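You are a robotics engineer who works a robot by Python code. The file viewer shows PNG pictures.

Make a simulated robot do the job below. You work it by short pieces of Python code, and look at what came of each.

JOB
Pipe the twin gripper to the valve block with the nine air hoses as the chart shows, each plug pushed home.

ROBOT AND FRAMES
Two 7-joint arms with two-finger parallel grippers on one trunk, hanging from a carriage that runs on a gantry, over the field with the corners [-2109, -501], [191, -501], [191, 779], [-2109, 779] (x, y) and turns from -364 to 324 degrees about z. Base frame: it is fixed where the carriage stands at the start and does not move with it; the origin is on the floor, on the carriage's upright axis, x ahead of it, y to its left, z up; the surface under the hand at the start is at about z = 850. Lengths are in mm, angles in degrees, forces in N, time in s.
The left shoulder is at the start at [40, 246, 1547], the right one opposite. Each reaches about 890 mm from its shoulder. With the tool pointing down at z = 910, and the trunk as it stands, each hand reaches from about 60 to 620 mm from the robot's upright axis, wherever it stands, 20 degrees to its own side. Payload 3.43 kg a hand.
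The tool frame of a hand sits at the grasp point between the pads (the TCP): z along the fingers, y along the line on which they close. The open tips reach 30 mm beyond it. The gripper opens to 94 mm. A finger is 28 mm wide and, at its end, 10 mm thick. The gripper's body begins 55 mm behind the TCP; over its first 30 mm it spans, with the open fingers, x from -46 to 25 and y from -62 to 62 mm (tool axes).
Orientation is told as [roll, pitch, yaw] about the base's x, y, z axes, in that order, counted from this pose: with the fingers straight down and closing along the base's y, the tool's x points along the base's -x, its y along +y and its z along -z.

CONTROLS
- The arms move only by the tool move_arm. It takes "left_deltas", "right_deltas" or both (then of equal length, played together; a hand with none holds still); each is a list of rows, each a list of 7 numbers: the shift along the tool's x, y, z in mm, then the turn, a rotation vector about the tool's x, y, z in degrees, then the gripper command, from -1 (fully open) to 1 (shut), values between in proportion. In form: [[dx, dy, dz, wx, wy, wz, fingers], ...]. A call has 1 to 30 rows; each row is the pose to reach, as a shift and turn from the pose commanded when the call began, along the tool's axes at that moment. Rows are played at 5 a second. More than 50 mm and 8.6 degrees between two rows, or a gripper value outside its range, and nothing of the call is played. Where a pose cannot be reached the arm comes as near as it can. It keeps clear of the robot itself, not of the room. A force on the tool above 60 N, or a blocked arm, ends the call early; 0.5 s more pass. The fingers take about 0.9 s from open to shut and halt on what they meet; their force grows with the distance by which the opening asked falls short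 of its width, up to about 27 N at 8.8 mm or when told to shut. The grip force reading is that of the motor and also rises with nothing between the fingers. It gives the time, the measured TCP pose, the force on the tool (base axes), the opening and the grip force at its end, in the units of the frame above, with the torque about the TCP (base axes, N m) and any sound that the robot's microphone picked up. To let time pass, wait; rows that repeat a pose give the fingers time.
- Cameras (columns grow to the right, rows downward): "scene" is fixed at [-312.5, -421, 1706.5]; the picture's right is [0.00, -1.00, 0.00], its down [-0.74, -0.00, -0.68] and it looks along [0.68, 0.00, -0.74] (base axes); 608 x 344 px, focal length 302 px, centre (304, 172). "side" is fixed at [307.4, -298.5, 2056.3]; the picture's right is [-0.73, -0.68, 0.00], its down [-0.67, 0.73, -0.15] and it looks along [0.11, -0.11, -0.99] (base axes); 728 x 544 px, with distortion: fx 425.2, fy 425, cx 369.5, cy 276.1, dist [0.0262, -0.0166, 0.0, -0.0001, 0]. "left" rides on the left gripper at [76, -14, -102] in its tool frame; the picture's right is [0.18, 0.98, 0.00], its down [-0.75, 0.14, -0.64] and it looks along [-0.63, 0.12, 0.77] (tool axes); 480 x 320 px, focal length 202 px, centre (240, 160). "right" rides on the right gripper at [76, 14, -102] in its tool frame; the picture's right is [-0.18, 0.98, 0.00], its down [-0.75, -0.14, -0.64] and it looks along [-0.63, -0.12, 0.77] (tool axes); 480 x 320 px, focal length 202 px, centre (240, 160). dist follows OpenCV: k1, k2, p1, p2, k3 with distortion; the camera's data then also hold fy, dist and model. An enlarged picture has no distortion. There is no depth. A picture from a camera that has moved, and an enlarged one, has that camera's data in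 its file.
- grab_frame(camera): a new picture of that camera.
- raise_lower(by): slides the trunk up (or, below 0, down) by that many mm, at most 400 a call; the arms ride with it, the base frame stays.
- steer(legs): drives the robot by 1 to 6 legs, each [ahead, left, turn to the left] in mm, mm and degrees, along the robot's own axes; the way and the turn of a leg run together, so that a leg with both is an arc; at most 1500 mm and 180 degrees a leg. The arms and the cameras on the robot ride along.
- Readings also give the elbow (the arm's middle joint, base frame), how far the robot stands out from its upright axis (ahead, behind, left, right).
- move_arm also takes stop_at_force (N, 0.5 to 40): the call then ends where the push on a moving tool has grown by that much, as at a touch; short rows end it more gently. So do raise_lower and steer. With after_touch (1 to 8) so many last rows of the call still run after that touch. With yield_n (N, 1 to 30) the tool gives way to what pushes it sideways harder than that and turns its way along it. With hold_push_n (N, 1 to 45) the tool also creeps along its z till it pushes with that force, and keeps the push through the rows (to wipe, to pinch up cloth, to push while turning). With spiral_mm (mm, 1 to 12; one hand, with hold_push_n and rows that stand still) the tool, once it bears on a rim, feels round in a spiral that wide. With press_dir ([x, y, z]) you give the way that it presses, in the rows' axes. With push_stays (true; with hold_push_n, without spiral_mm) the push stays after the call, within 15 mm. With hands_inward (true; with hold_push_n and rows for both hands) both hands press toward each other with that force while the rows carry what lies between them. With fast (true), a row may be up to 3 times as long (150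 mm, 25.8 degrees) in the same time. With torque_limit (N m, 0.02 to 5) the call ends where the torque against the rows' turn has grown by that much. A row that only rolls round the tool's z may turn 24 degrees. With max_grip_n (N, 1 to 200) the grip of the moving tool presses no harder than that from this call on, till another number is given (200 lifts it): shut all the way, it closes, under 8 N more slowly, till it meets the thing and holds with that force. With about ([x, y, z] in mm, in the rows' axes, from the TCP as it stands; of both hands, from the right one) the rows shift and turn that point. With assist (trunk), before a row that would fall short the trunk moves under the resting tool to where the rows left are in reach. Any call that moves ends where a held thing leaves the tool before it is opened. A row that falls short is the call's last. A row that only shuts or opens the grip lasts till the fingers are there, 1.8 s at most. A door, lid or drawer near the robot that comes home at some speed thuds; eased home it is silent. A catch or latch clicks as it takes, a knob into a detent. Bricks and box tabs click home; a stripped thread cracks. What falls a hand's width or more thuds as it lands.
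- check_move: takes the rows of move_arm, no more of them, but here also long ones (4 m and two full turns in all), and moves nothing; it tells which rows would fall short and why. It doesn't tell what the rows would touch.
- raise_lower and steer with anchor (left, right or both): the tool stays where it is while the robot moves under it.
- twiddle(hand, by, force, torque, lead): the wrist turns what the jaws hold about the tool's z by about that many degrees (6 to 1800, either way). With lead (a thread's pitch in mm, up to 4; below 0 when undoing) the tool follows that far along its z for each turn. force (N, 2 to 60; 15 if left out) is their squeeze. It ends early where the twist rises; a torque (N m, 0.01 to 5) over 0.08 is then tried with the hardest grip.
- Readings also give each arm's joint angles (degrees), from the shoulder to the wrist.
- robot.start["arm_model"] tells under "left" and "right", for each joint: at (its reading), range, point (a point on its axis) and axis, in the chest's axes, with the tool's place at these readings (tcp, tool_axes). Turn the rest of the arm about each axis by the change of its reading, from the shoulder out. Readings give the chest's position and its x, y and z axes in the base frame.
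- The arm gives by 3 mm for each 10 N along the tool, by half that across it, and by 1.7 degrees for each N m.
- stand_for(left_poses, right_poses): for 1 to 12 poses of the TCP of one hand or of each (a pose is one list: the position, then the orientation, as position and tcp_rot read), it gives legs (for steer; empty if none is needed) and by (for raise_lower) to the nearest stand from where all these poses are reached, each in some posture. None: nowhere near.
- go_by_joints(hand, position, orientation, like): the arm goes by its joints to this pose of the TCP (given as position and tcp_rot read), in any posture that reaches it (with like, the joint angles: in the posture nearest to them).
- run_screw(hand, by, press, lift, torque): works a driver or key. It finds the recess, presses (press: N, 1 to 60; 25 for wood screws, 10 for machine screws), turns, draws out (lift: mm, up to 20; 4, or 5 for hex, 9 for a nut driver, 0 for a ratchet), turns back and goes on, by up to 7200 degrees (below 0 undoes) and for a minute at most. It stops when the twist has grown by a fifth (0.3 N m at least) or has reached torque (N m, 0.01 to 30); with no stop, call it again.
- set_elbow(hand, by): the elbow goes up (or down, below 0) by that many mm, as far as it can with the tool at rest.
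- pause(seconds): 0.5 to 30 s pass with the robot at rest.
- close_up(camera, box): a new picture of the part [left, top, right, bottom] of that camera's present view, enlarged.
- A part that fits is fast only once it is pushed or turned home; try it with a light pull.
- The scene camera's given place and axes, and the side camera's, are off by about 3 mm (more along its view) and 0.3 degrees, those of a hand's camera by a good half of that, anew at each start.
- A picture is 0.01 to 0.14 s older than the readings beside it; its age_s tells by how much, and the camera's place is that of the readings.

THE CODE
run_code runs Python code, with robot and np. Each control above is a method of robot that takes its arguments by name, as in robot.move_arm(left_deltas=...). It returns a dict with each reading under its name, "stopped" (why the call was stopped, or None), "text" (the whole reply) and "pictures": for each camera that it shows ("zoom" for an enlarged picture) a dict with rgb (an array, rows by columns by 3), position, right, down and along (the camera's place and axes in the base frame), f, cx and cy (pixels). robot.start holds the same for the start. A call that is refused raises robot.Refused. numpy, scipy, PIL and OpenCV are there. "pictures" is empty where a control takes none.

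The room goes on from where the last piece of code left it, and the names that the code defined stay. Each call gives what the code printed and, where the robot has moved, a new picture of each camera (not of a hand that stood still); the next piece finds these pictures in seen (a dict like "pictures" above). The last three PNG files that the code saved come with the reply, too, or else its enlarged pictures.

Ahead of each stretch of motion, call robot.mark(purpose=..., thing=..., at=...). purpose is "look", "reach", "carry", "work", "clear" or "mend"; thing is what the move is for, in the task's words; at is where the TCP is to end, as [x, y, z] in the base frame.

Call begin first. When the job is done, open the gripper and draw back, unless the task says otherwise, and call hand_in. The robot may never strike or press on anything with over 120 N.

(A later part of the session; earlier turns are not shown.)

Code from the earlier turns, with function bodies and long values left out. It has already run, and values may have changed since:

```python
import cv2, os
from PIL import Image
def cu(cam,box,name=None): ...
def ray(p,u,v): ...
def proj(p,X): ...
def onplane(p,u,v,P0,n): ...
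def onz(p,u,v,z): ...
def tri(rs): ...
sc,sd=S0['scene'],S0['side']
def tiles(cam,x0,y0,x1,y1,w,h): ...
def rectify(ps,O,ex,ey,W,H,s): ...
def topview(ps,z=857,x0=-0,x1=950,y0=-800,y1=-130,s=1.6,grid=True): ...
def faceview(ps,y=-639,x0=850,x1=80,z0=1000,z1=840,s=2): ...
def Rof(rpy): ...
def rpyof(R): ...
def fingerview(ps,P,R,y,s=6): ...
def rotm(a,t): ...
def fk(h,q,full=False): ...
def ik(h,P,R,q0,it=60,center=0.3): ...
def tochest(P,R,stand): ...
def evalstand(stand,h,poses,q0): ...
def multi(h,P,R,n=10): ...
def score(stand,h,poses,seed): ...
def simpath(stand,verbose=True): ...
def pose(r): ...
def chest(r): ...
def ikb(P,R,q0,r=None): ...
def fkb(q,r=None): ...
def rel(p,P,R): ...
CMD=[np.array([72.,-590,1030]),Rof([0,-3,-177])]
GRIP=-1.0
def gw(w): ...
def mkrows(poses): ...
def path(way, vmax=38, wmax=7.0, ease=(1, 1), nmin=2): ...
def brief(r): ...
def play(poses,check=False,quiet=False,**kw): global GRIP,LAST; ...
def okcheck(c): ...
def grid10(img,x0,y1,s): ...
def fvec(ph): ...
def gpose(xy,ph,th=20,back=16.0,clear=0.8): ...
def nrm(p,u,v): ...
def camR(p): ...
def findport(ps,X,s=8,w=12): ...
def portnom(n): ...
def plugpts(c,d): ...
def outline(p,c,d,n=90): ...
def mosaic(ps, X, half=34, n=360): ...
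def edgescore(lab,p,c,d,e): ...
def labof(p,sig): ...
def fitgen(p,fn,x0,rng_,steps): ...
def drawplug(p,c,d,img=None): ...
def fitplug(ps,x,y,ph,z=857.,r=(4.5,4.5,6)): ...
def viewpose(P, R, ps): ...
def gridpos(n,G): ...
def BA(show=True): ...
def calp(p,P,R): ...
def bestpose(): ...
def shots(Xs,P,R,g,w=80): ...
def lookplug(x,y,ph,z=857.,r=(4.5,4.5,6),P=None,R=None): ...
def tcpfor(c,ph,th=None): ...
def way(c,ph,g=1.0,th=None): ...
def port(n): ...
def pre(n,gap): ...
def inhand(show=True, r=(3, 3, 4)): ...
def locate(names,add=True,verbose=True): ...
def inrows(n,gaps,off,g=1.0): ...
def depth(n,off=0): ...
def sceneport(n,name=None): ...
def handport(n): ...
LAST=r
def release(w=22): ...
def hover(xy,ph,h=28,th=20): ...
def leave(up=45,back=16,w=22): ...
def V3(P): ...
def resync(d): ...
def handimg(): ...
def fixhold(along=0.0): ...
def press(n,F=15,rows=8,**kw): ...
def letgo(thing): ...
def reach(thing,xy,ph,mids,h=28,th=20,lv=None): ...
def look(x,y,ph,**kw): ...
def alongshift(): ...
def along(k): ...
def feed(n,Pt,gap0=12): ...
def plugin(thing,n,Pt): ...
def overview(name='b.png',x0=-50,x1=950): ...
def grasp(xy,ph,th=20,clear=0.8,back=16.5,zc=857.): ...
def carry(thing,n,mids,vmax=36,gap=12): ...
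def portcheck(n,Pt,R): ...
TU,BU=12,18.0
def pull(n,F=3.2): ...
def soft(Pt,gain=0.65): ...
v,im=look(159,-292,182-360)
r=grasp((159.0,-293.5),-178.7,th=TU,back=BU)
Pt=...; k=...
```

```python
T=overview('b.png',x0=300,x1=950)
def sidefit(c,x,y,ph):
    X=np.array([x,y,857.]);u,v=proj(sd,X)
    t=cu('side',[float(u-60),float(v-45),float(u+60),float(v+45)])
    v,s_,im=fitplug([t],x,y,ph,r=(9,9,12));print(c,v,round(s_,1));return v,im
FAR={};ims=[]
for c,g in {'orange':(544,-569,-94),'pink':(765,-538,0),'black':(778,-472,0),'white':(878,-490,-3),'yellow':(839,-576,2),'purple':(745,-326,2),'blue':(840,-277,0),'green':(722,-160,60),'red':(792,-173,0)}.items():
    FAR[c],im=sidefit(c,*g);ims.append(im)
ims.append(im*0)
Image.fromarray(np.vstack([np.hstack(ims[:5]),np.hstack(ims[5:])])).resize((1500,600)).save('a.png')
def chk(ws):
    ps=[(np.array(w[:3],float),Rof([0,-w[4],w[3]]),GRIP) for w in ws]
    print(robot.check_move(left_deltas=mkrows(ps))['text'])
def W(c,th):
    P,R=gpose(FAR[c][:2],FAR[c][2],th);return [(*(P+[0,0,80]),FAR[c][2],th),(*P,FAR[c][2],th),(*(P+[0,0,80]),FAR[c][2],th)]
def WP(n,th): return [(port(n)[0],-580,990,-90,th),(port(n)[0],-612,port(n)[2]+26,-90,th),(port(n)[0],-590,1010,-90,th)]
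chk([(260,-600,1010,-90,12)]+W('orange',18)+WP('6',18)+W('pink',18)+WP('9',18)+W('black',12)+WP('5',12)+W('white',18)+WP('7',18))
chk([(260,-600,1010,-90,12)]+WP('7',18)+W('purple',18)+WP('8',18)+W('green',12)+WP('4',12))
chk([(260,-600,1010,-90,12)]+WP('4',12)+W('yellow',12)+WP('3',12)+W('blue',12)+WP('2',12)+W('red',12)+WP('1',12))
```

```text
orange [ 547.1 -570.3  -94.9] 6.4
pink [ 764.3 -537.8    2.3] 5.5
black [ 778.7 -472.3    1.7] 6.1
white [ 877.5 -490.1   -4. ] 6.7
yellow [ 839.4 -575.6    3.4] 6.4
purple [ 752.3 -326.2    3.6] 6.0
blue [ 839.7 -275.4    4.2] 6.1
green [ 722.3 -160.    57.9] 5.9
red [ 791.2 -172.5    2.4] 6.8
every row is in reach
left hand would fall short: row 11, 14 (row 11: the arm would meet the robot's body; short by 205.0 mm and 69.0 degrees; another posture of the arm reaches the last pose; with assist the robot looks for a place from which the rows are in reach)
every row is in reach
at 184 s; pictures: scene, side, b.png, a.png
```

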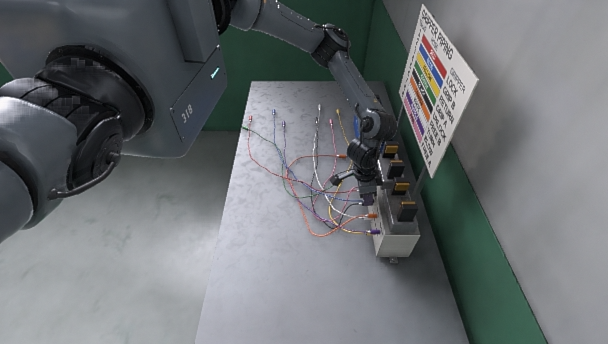

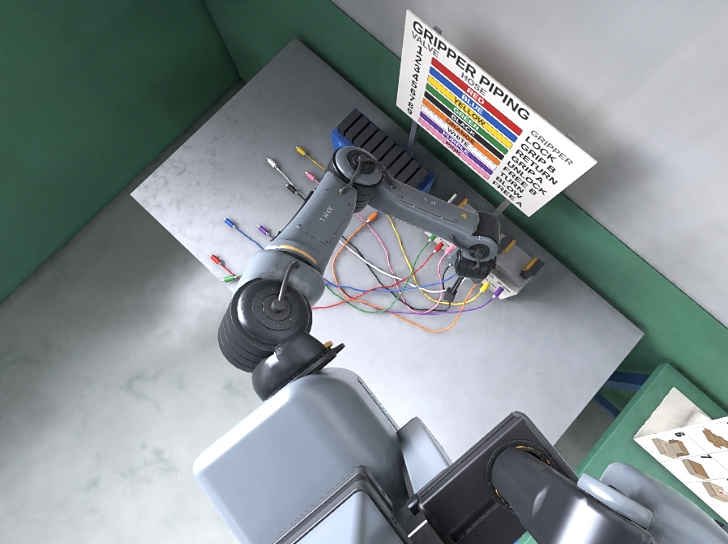

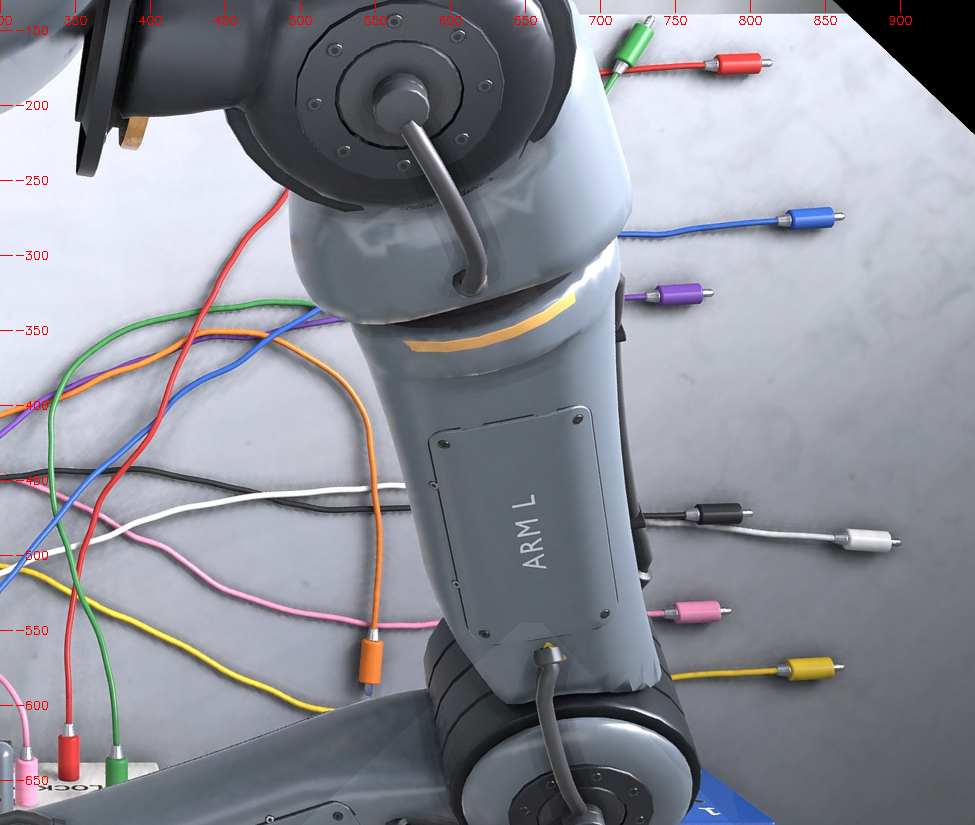

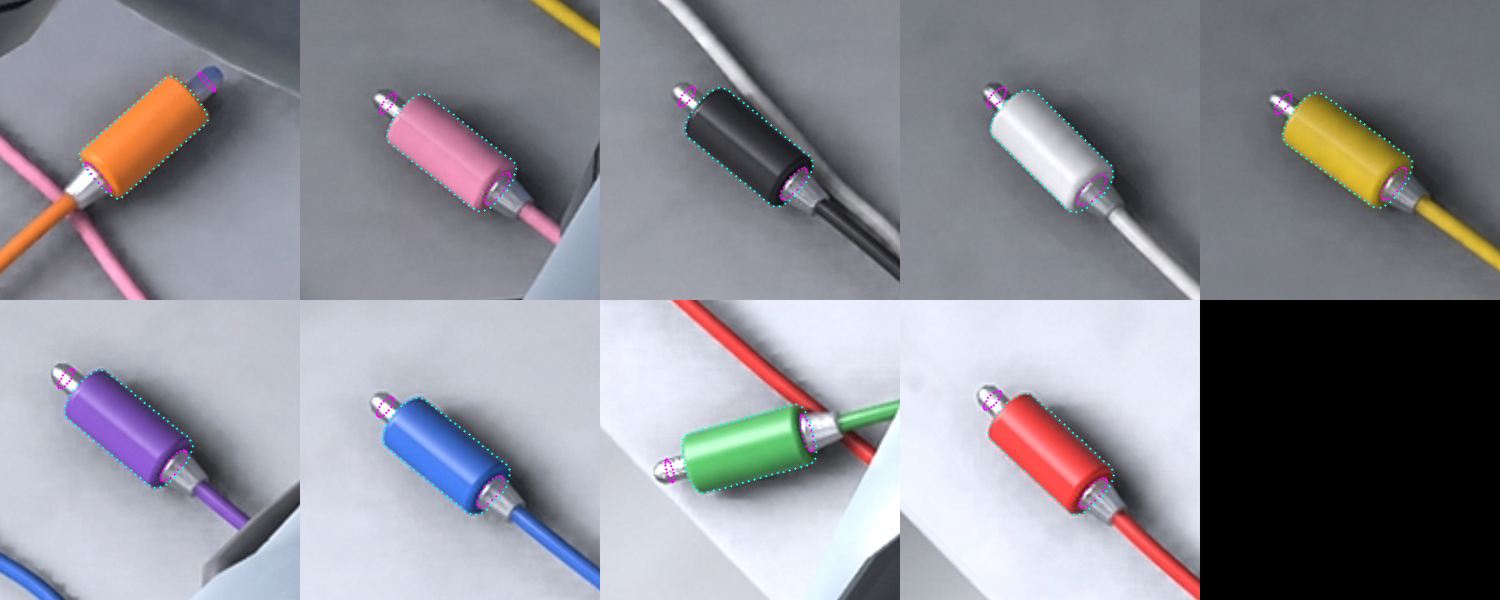

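```python
TLo=18
letgo("blue hose plug in GRIP B")
r=reach("orange hose, valve-side plug",(547.5,-570.5),-95,[(400,-560,1015,-92),(530,-557,965,-95)],th=TLo,lv=leave(up=35,back=10))
v,im=look(547.5,-570.5,-95);print(LAST['left_elbow'])
z=cu('left',[190,60,290,127])
Image.fromarray(np.hstack([im,cv2.resize(z['rgb'],(540,360))])).save('a.png')
```

```text
13 rows
t 189.0 stop None P [ 548.6 -561.9  911.4] rot [-0.2, -18.0, -94.9] dP [ 0.1 -3.3 -0.3] F [0.0, 0.6, 0.5] T [0.02, -0.02, 0.01] open 23.7 0.1 q [41, 70, -96, 98, -20, -27, 104]
   | left joints allow a turn about the tool's z of: [290.0, -70.0]
plug [ 546.1 -573.7  -94.9] 6.74 pose-CMD [-0.6 -1.4  0.2]
[718.1, -358.6, 1379.7]
at 189 s; pictures: scene, left, side, a.png
```

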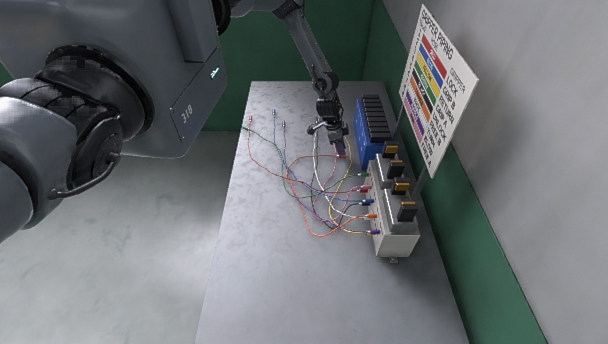

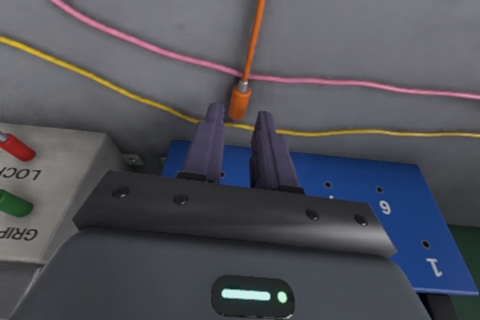

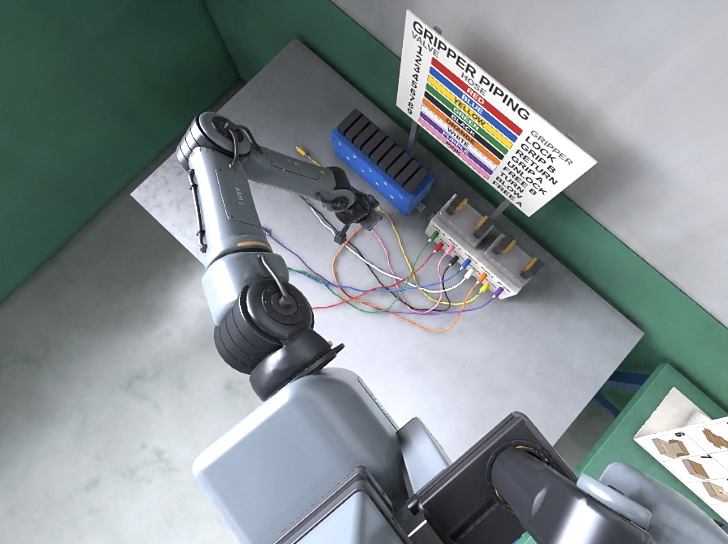

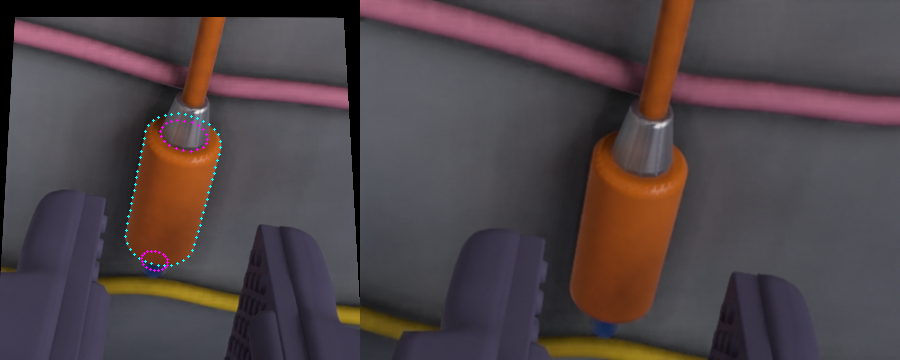

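```python
r=grasp((546.1,-573.6),-94.9,th=TLo,back=17.3)
assert 11.5<r['left_opening']<13.6
Pt,k=carry("orange hose plug to valve port 6",'6',[(555,-574,885,-94),(650,-580,902,-91),(699,-594,892,-90)],vmax=26)
print(LAST['left_elbow'])
```

```text
t 191.9 stop None P [ 549.1 -560.6  883.6] rot [-0.2, -18.0, -94.8] dP [1.6 1.2 0. ] F [-0.2, -0.3, 0.2] T [-0.03, 0.0, -0.02] open 12.5 26.7 q [39, 67, -96, 94, -17, -26, 103]
   | left joints allow a turn about the tool's z of: [290.0, -70.0]
first [-0.3  1.4  0.2] grasp pose-aim [ 1.4 -0.3  1. ]
10 rows
t 194.4 stop None P [ 704.9 -591.8  917.9] rot [-0.1, -18.0, -90.2] dP [0.6 1.4 1.4] F [-0.1, -0.1, 0.3] T [0.03, 0.03, -0.01] open 12.5 27.2 q [41, 76, -95, 81, -19, -6, 101]
   | left joints allow a turn about the tool's z of: [280.0, -70.0]
along -1.75
ports seen minus model [('4', [0.4, -0.3]), ('7', [0.2, -0.3]), ('8', [0.3, -0.3]), ('9', [0.4, -0.2])]
hand-CMD: read [0.6 1.9 2. ] by ports [0.3 2.  2.3] rot [-0.05, 0.16, -0.27]
[733.4, -344.9, 1403.2]
at 194 s; pictures: scene, left, side, a.png
```

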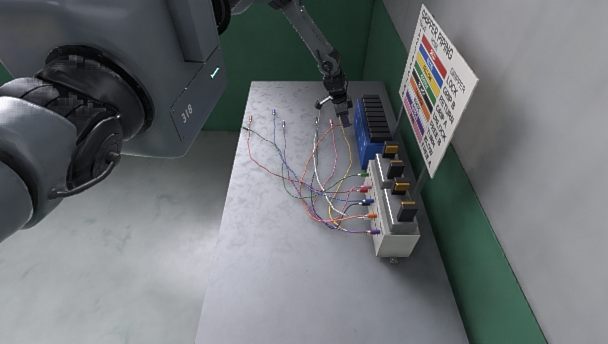

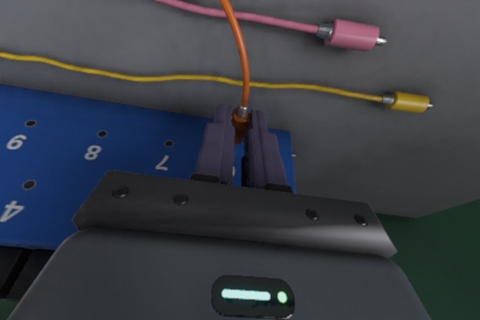

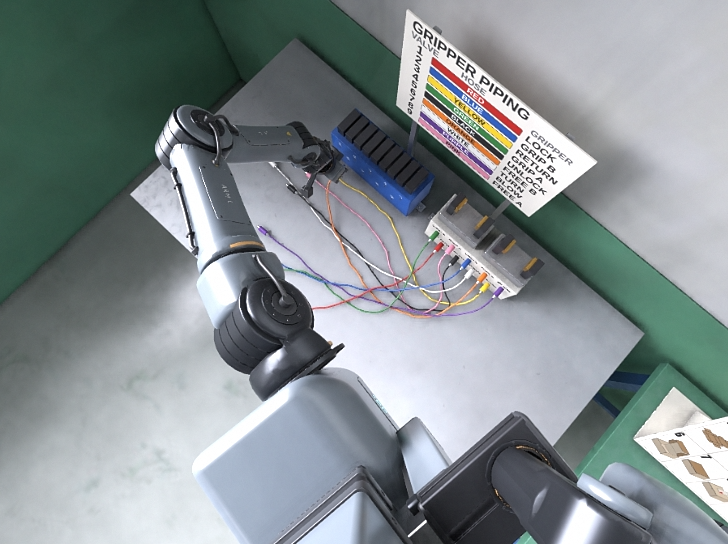

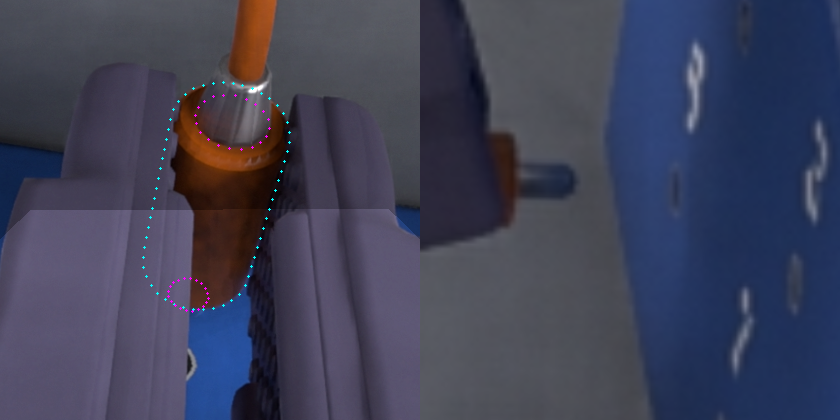

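```python
along(k)
ok=plugin("orange hose plug into valve port 6",'6',soft(Pt,0.65))
```

```text
feed: stop None left to go [0.2 6.2 0.9] F [-0.9, 5.2, 2.6] []
press: left to go [-0.2 -1.7 -0.7] F [-0.8, 10.6, 1.7] open 12.4 ['heard: snap']
pull: F [ 2.5  0.1 -4.8] moved [-0.2 -0.1  0.2]
pull: F [ 3.1 -1.8 -4.5] moved [-0.4  0.1  0.5]
NOT SEATED
at 201 s; pictures: scene, left, side, a.png
```

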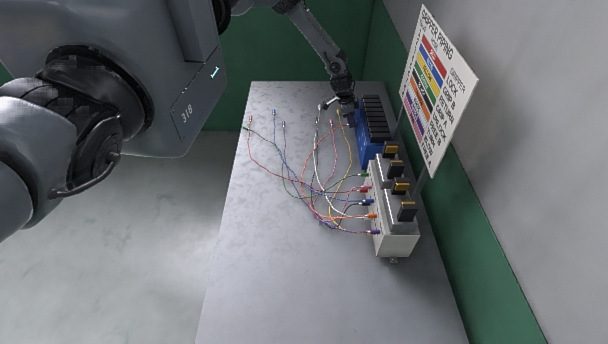

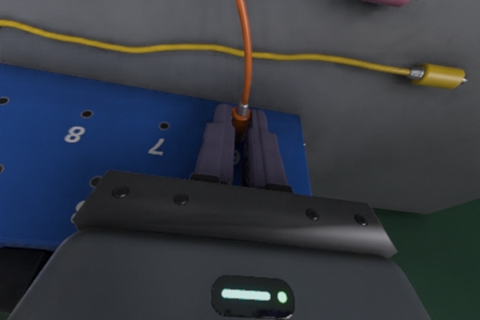

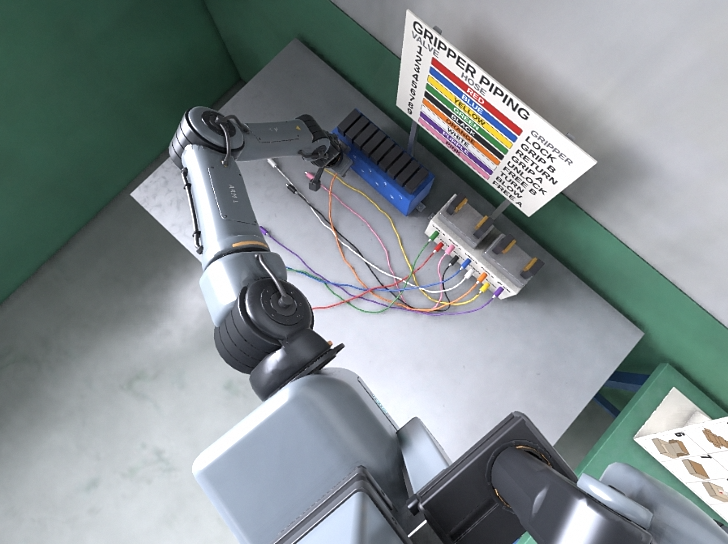

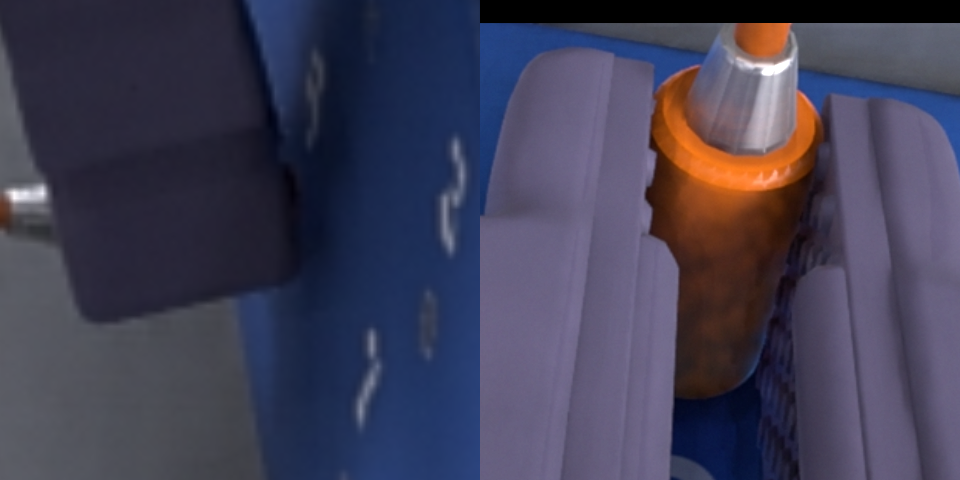

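```python
KY=1.25
CMD[0]=np.array([CMD[0][0],bestpose()[0][1]+1.5,CMD[0][2]])
BL=19.0
letgo("orange hose plug in valve port 6")
r=reach("pink hose, valve-side plug",(764,-539),2.3,[(725,-555,985,-45)],th=TLo,lv=leave(up=45,back=14))
v,im=look(764,-539,2.3);print(LAST['left_elbow'])
Image.fromarray(np.hstack([im,cv2.resize(sceneport('6'),(360,360))])).save('a.png')
```

```text
17 rows
t 206.8 stop None P [ 751.9 -537.1  911.5] rot [0.3, -17.8, 2.3] dP [-0.2  2.4 -0.2] F [-0.4, 0.0, -0.6] T [-0.01, -0.03, 0.03] open 24.3 0.1 q [-2, 61, -22, 73, -57, -39, 173]
   | left joints allow a turn about the tool's z of: [360.0, -260.0]
plug [ 764.3 -539.9    2.7] 5.39 pose-CMD [-0.2  1.1  0.7]
[708.4, -288.1, 1312.3]
at 207 s; pictures: scene, left, side, a.png
```

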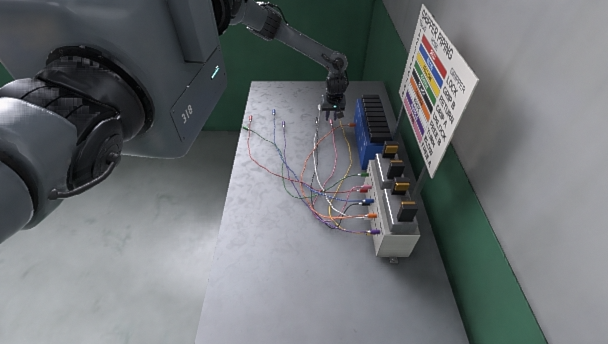

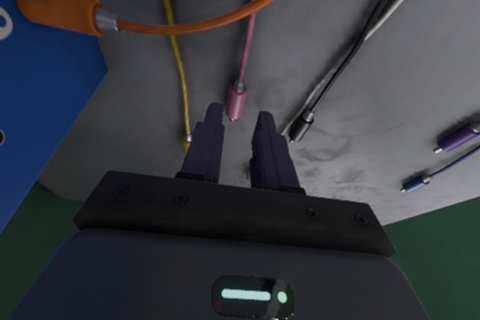

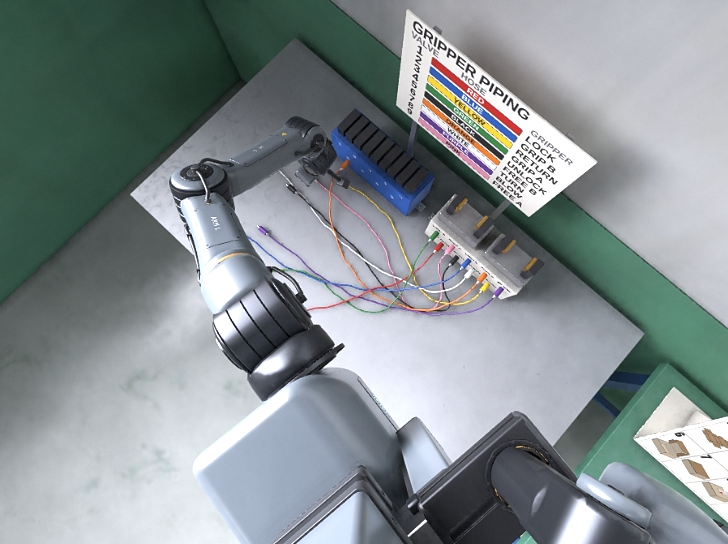

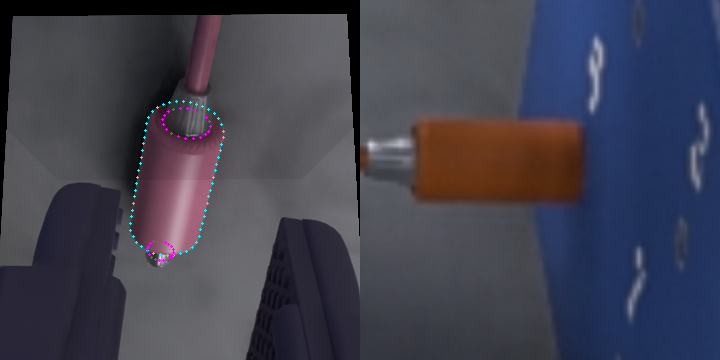

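```python
r=grasp((764.5,-539.9),2.6,th=TLo,back=BL)
assert 11.5<r['left_opening']<13.6
Pt,k=carry("pink hose plug to valve port 9",'9',[(761,-536,892,-2),(690,-500,945,-40),(570,-515,935,-78),(538,-578,900,-89)],vmax=28)
print(LAST['left_elbow'])
```

```text
t 209.9 stop None P [ 749.5 -543.3  885.1] rot [0.2, -17.8, 2.7] dP [-0.6 -3.5  2.7] F [-0.5, 0.2, -0.3] T [-0.03, -0.02, -0.03] open 12.3 26.8 q [-3, 52, -13, 67, -53, -45, 160]
   | left joints allow a turn about the tool's z of: [360.0, -250.0]
first [-0.5 -0.8  2.5] grasp pose-aim [-0.5 -2.7  1.4]
19 rows
t 214.2 stop None P [ 538.4 -591.7  916.6] rot [-0.2, -17.8, -89.6] dP [ 2.1 -0.2  0.1] F [-1.1, -0.5, -0.2] T [-0.02, -0.02, 0.02] open 12.4 26.8 q [-7, 51, -20, 94, -41, -40, 83]
   | left joints allow a turn about the tool's z of: [280.0, -200.0]
along 1.5
ports seen minus model [('1', [0.5, 0.7]), ('2', [0.9, 0.5]), ('7', [0.5, 0.5]), ('8', [0.5, 0.4])]
hand-CMD: read [ 1.8 -0.8  0.7] by ports [ 1.4 -1.   0.1] rot [0.17, 0.19, 0.29]
[677.7, -265.9, 1264.4]
at 214 s; pictures: scene, left, side, a.png
```

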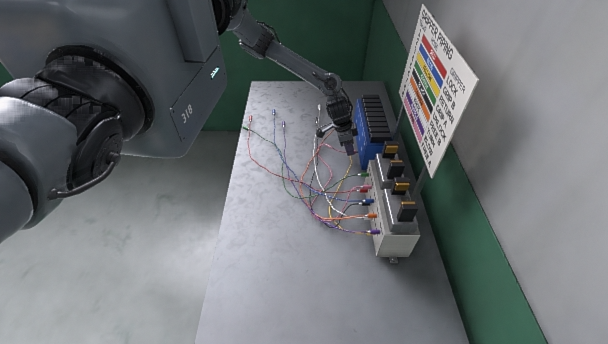

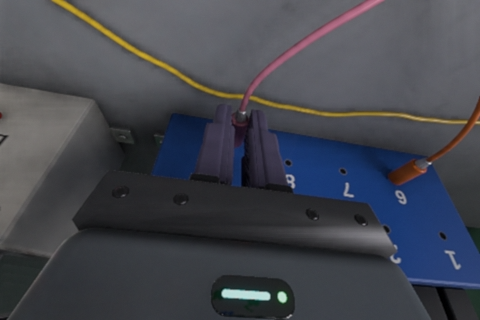

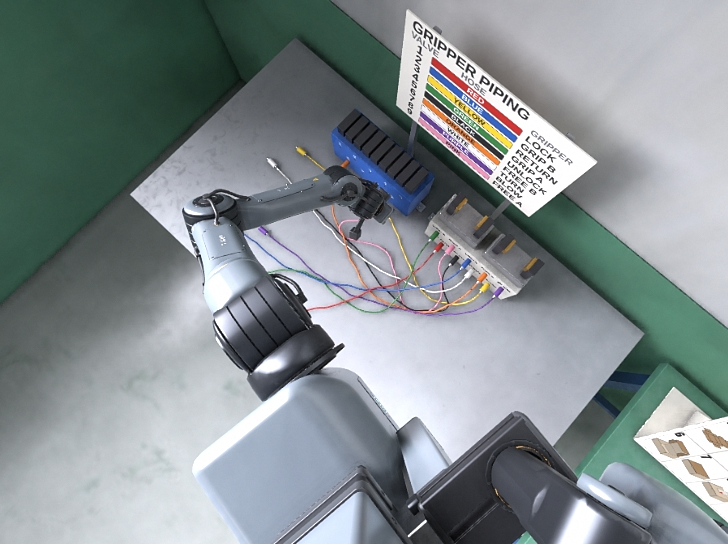

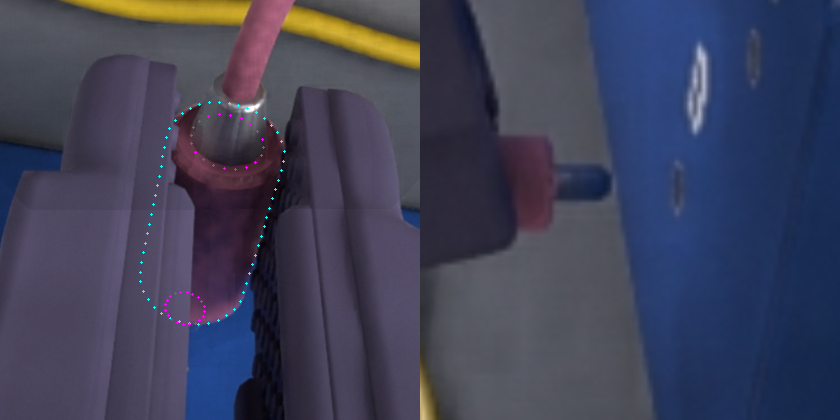

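```python
along(k)
ok=plugin("pink hose plug into valve port 9",'9',soft(Pt+[0,0,0.3],0.7))
```

```text
feed: stop None left to go [-0.4  5.2 -0.8] F [0.7, 4.0, 0.3] []
press: left to go [-0.1 -1.1 -0.6] F [1.9, 12.2, 3.5] open 12.4 ['heard: snap']
pull: F [ 2.1 -7.5 -6.2] moved [ 0.3  2.  -1.4]
NOT SEATED
at 221 s; pictures: scene, left, side, a.png
```

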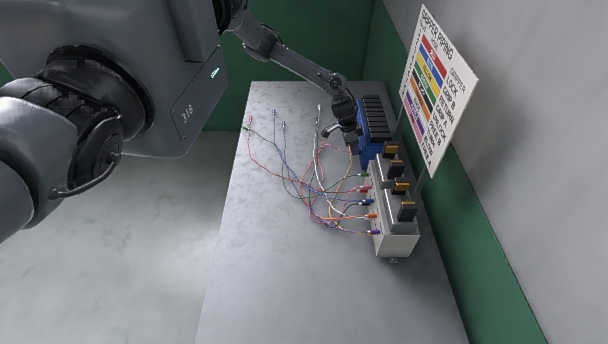

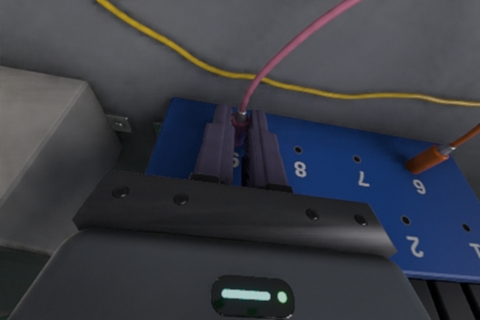

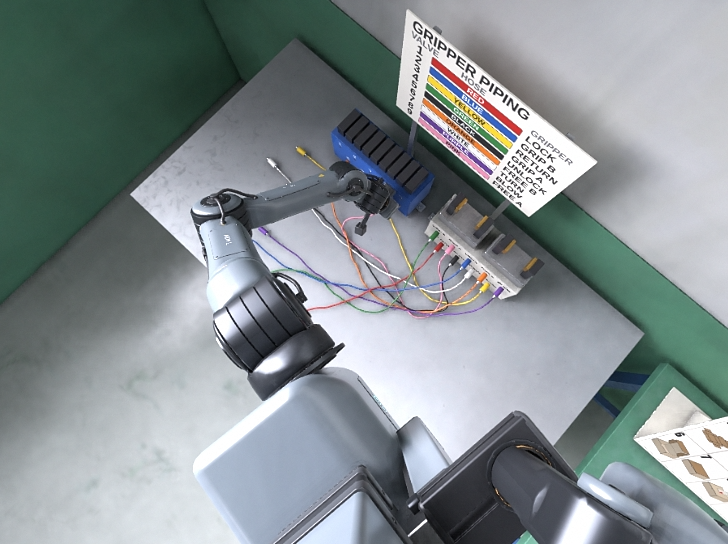

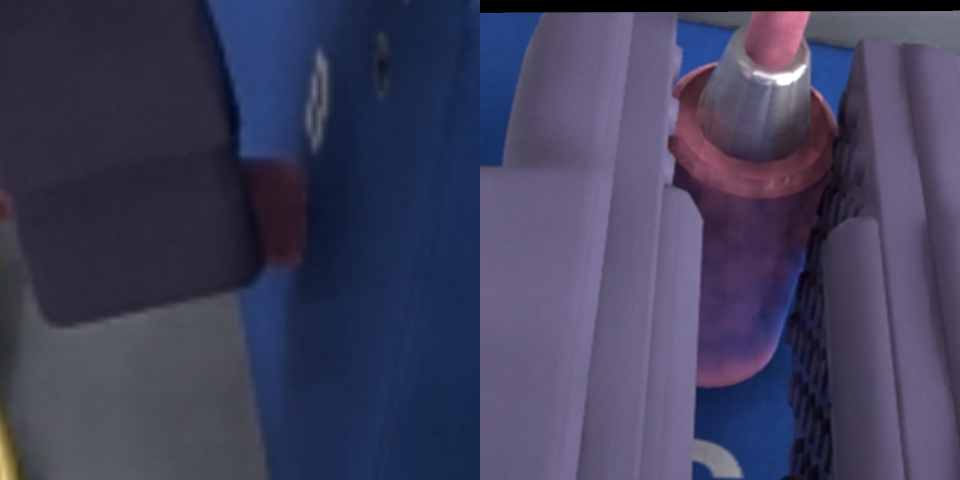

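```python
KY=1.6
CMD[0]=np.array([CMD[0][0],bestpose()[0][1]+7.5/1.7,CMD[0][2]])
robot.mark(purpose="clear",thing="pink hose plug in valve port 9",at=V3(leave()[0]))
b=CMD[0]+[0,-3.5,0]
play([(b,CMD[1].copy(),1),(b,CMD[1].copy(),gw(22)),(b,CMD[1].copy(),gw(22))],quiet=True)
r=reach("white hose, valve-side plug",(877.5,-491.5),-4,[(690,-530,1000,-50),(840,-495,960,-8)],th=TLo,lv=leave(up=50,back=16))
v,im=look(877.5,-491.5,-4);print(LAST['left_elbow'])
Image.fromarray(np.hstack([im,cv2.resize(sceneport('9'),(360,360))])).save('a.png');T=overview('b.png',x0=300,x1=950)
```

```text
17 rows
t 225.5 stop None P [ 865.8 -491.3  910.7] rot [0.1, -18.0, -4.0] dP [ 0.2 -0.6 -1. ] F [-0.1, -0.5, -0.2] T [-0.01, 0.0, 0.01] open 24.1 0.1 q [-18, 55, 8, 62, -48, -37, 136]
   | left joints allow a turn about the tool's z of: [350.0, -270.0]
plug [ 877.7 -492.9   -3.9] 5.88 pose-CMD [ 0.1 -0.7 -0.7]
[704.3, -235.0, 1295.0]
at 225 s; pictures: scene, left, side, a.png, b.png
```

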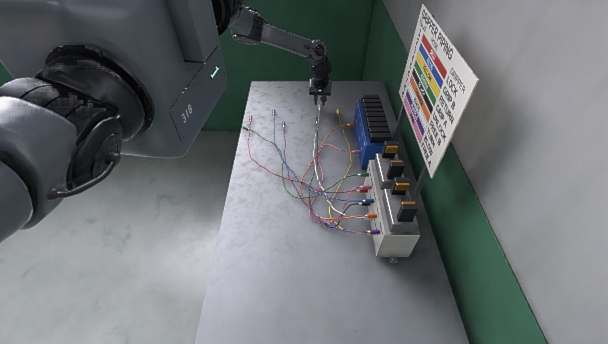

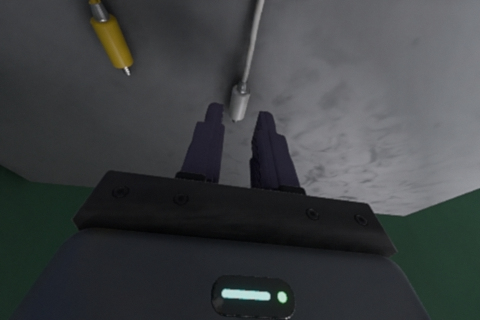

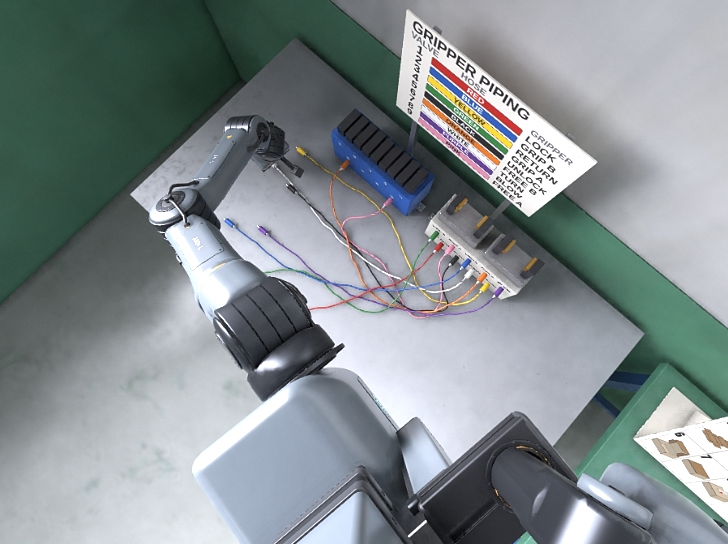

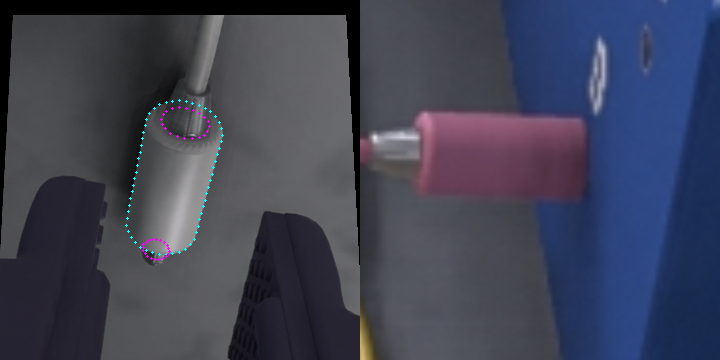

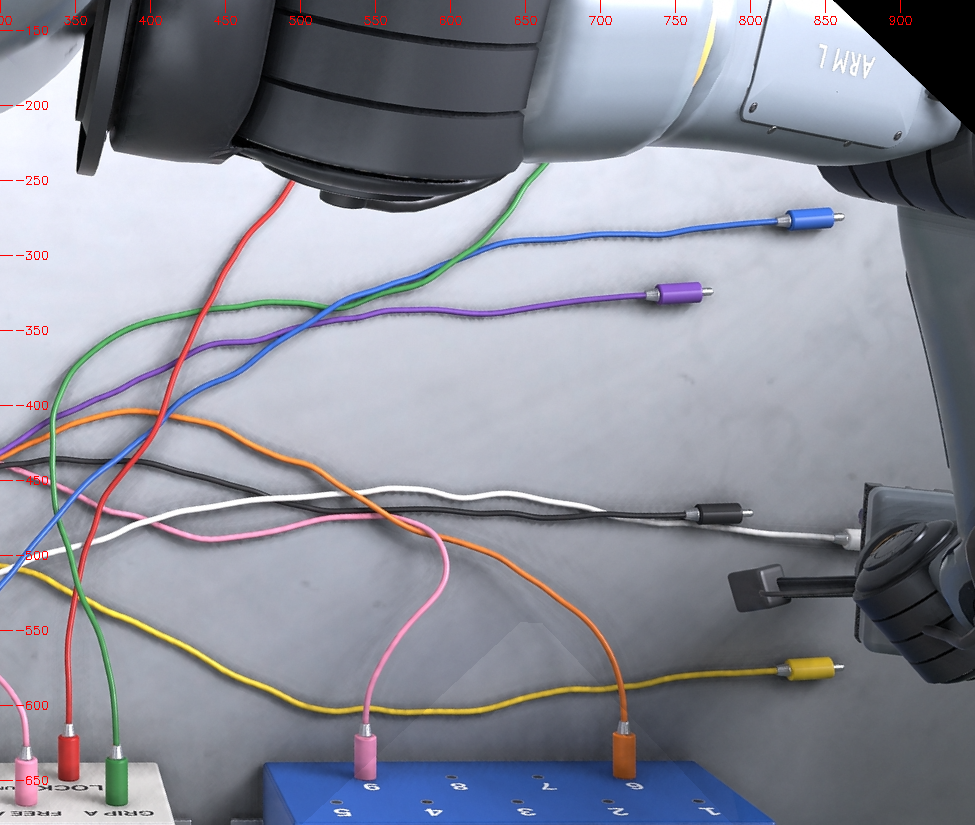

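```python
r=grasp((877.7,-492.9),-3.9,th=TLo,back=18.3)
assert 11.5<r['left_opening']<13.6
Pt,k=carry("white hose plug to valve port 7",'7',[(870,-505,882,-10),(790,-552,915,-45),(685,-570,922,-82),(651,-592,900,-90)],vmax=26)
print(LAST['left_elbow'])
```

```text
t 228.3 stop None P [ 862.8 -490.3  884.6] rot [0.1, -18.1, -4.1] dP [-0.8 -1.   1.3] F [-1.1, 0.3, 0.3] T [-0.02, 0.0, -0.01] open 12.5 26.8 q [-14, 52, 4, 57, -44, -36, 132]
   | left joints allow a turn about the tool's z of: [350.0, -270.0]
first [-0.1 -2.6  0.6] grasp pose-aim [-1.   1.6  1. ]
17 rows
t 232.2 stop None P [ 647.4 -593.7  916.7] rot [0.1, -17.8, -89.7] dP [-0.9 -1.5  0.2] F [-0.4, 0.4, 0.1] T [0.02, 0.01, -0.02] open 12.6 26.8 q [-10, 59, -16, 85, -39, -26, 79]
   | left joints allow a turn about the tool's z of: [270.0, -350.0]
along 1.0
ports seen minus model [('5', [0.2, -0.1]), ('8', [-0.2, 0.0])]
hand-CMD: read [-2.  -0.9  0.3] by ports [-1.9 -0.6  0.4] rot [0.12, -0.1, 0.35]
[709.5, -263.5, 1305.5]
at 232 s; pictures: scene, left, side, a.png
```

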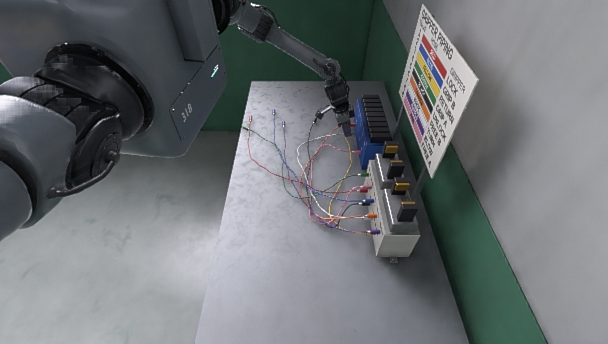

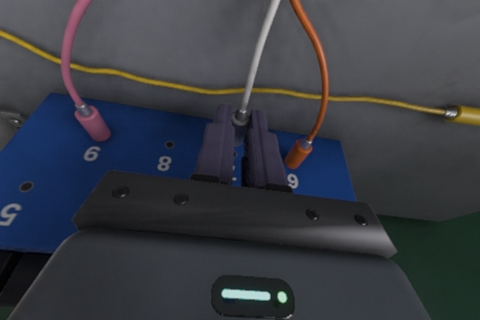

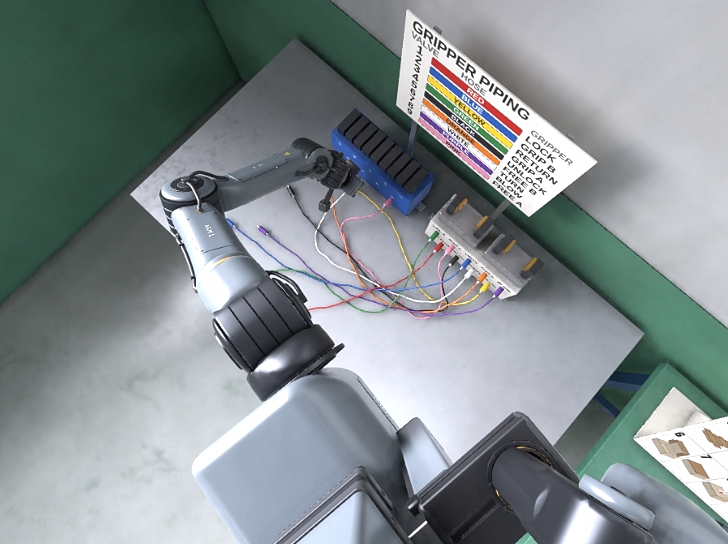

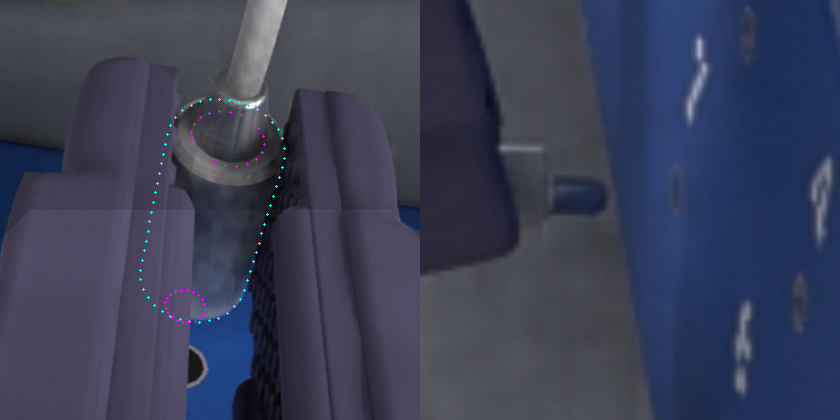

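```python
along(k)
ok=plugin("white hose plug into valve port 7",'7',soft(Pt+[0,0,0.3],0.7))
```

```text
feed: stop None left to go [0.3 5.5 0.3] F [-2.1, 5.2, -0.9] []
press: left to go [ 0.3 -3.  -0.6] F [-2.0, 10.7, 1.3] open 12.5 ['heard: snap']
pull: F [-2.1 -1.9 -5.8] moved [ 0.   0.1 -0.1]
SEATED
at 238 s; pictures: scene, left, side, a.png
```

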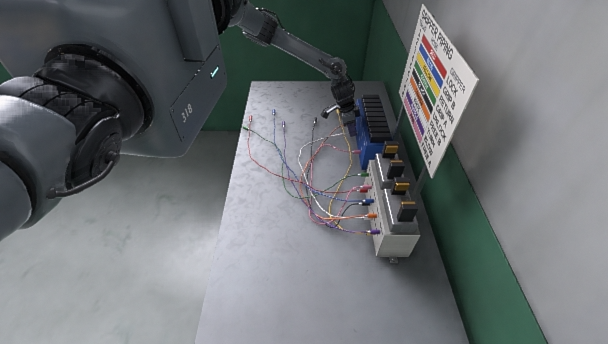

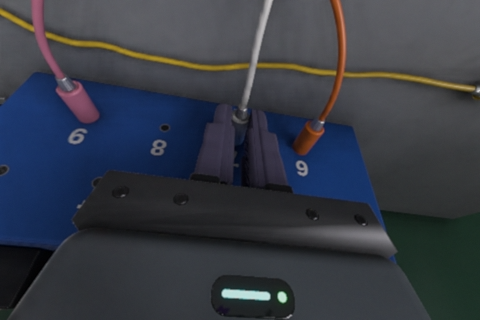

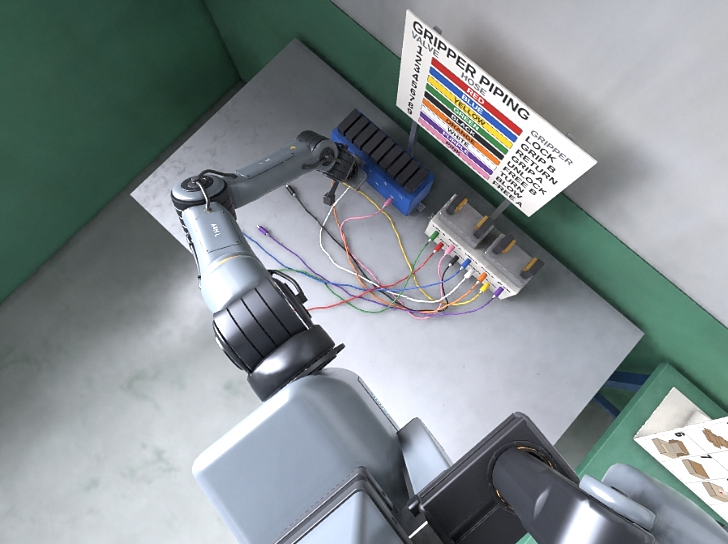

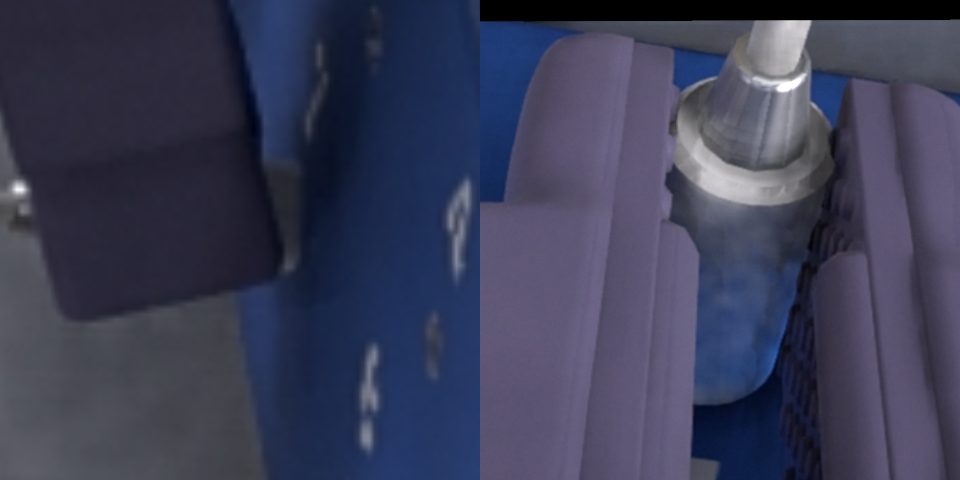

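```python
FAR['purple'],_=sidefit('purple',*FAR['purple']);FAR['black'],_=sidefit('black',*FAR['black'])
x,y,ph=FAR['purple']
letgo("white hose plug in valve port 7")
r=reach("purple hose, valve-side plug",(x,y-2),ph,[(690,-460,1000,-45)],th=TLo,lv=leave(up=50,back=16))
v,im=look(x,y-2,ph);print(LAST['left_elbow'])
Image.fromarray(np.hstack([im,cv2.resize(sceneport('7'),(360,360))])).save('a.png')
```

```text
purple [ 752.  -325.3    3.6] 6.0
black [ 778.8 -467.2   -9.8] 5.4
18 rows
t 243.8 stop None P [ 741.5 -327.3  914. ] rot [-0.1, -18.0, 3.8] dP [1.4 0.7 2.3] F [0.2, 0.2, 0.5] T [0.01, -0.01, 0.01] open 24.1 0.0 q [-51, 31, 29, 101, -43, -54, 140]
   | left joints allow a turn about the tool's z of: [360.0, -140.0]
plug [ 752.  -328.7    3.5] 6.36 pose-CMD [0.7 0.4 1.1]
[639.2, -51.4, 1290.8]
at 244 s; pictures: scene, left, side, a.png
```

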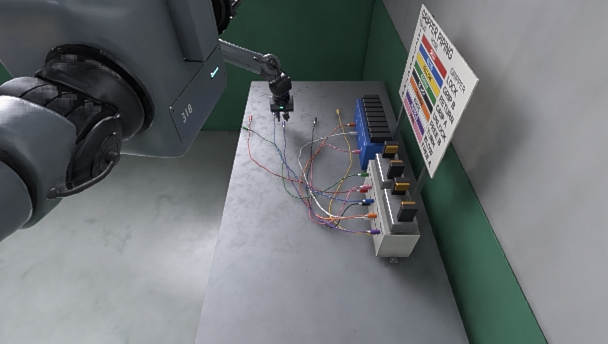

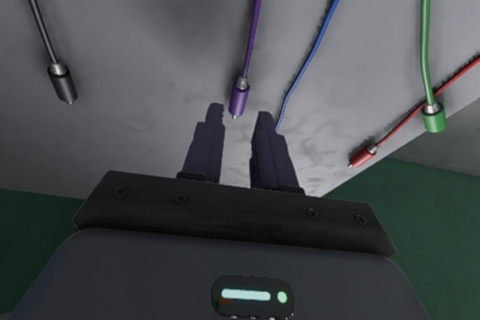

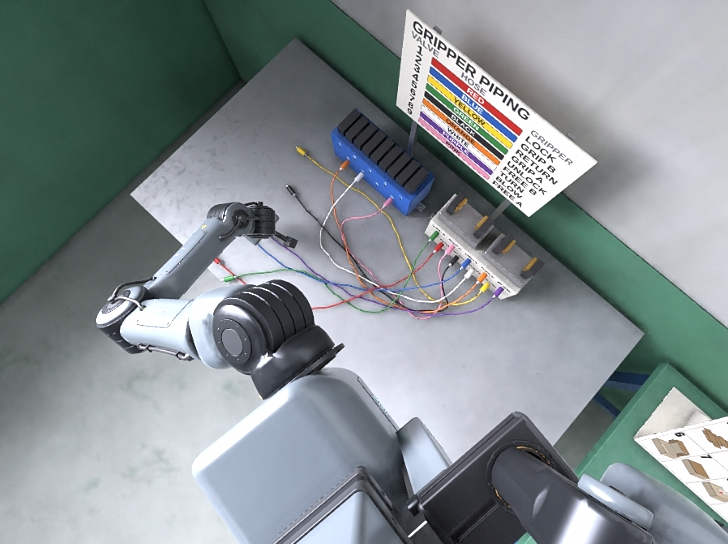

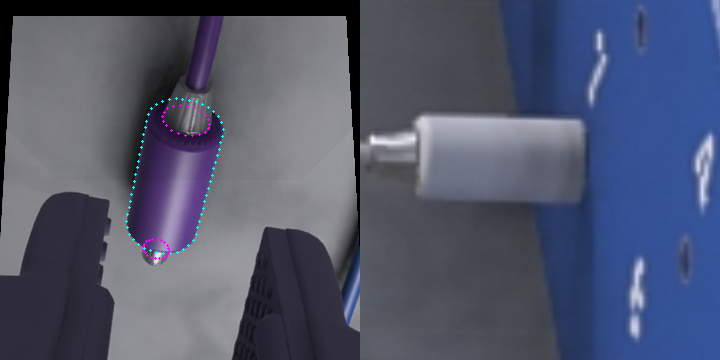

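```python
r=grasp((752.2,-328.6),3.5,th=TLo,back=18.3)
assert 11.5<r['left_opening']<13.6
Pt,k=carry("purple hose plug to valve port 8",'8',[(747,-336,890,-2),(675,-450,945,-45),(602,-565,935,-84),(593,-596,902,-90)],vmax=27)
print(LAST['left_elbow'])
```

```text
t 246.9 stop None P [ 737.5 -329.7  882.3] rot [0.0, -18.0, 3.7] dP [ 0.2  0.3 -1.2] F [-0.1, 0.5, 0.5] T [0.02, -0.03, 0.01] open 12.6 26.9 q [-49, 32, 23, 96, -36, -52, 137]
   | left joints allow a turn about the tool's z of: [360.0, -140.0]
first [0.7 0.5 0.4] grasp pose-aim [-0.8 -0.9 -0.7]
18 rows
t 251.1 stop None P [ 592.3 -590.6  914.2] rot [-0.1, -17.9, -89.8] dP [ 0.   1.6 -2.3] F [0.2, 1.0, 0.5] T [0.01, -0.03, -0.02] open 12.7 27.5 q [-12, 51, -12, 90, -42, -35, 76]
   | left joints allow a turn about the tool's z of: [270.0, -210.0]
along 0.0
ports seen minus model [('1', [1.6, 0.1])]
hand-CMD: read [-0.5  1.8 -1.2] by ports [-1.2  1.1 -1.5] rot [0.05, 0.09, 0.2]
[685.3, -250.5, 1269.6]
at 251 s; pictures: scene, left, side, a.png
```

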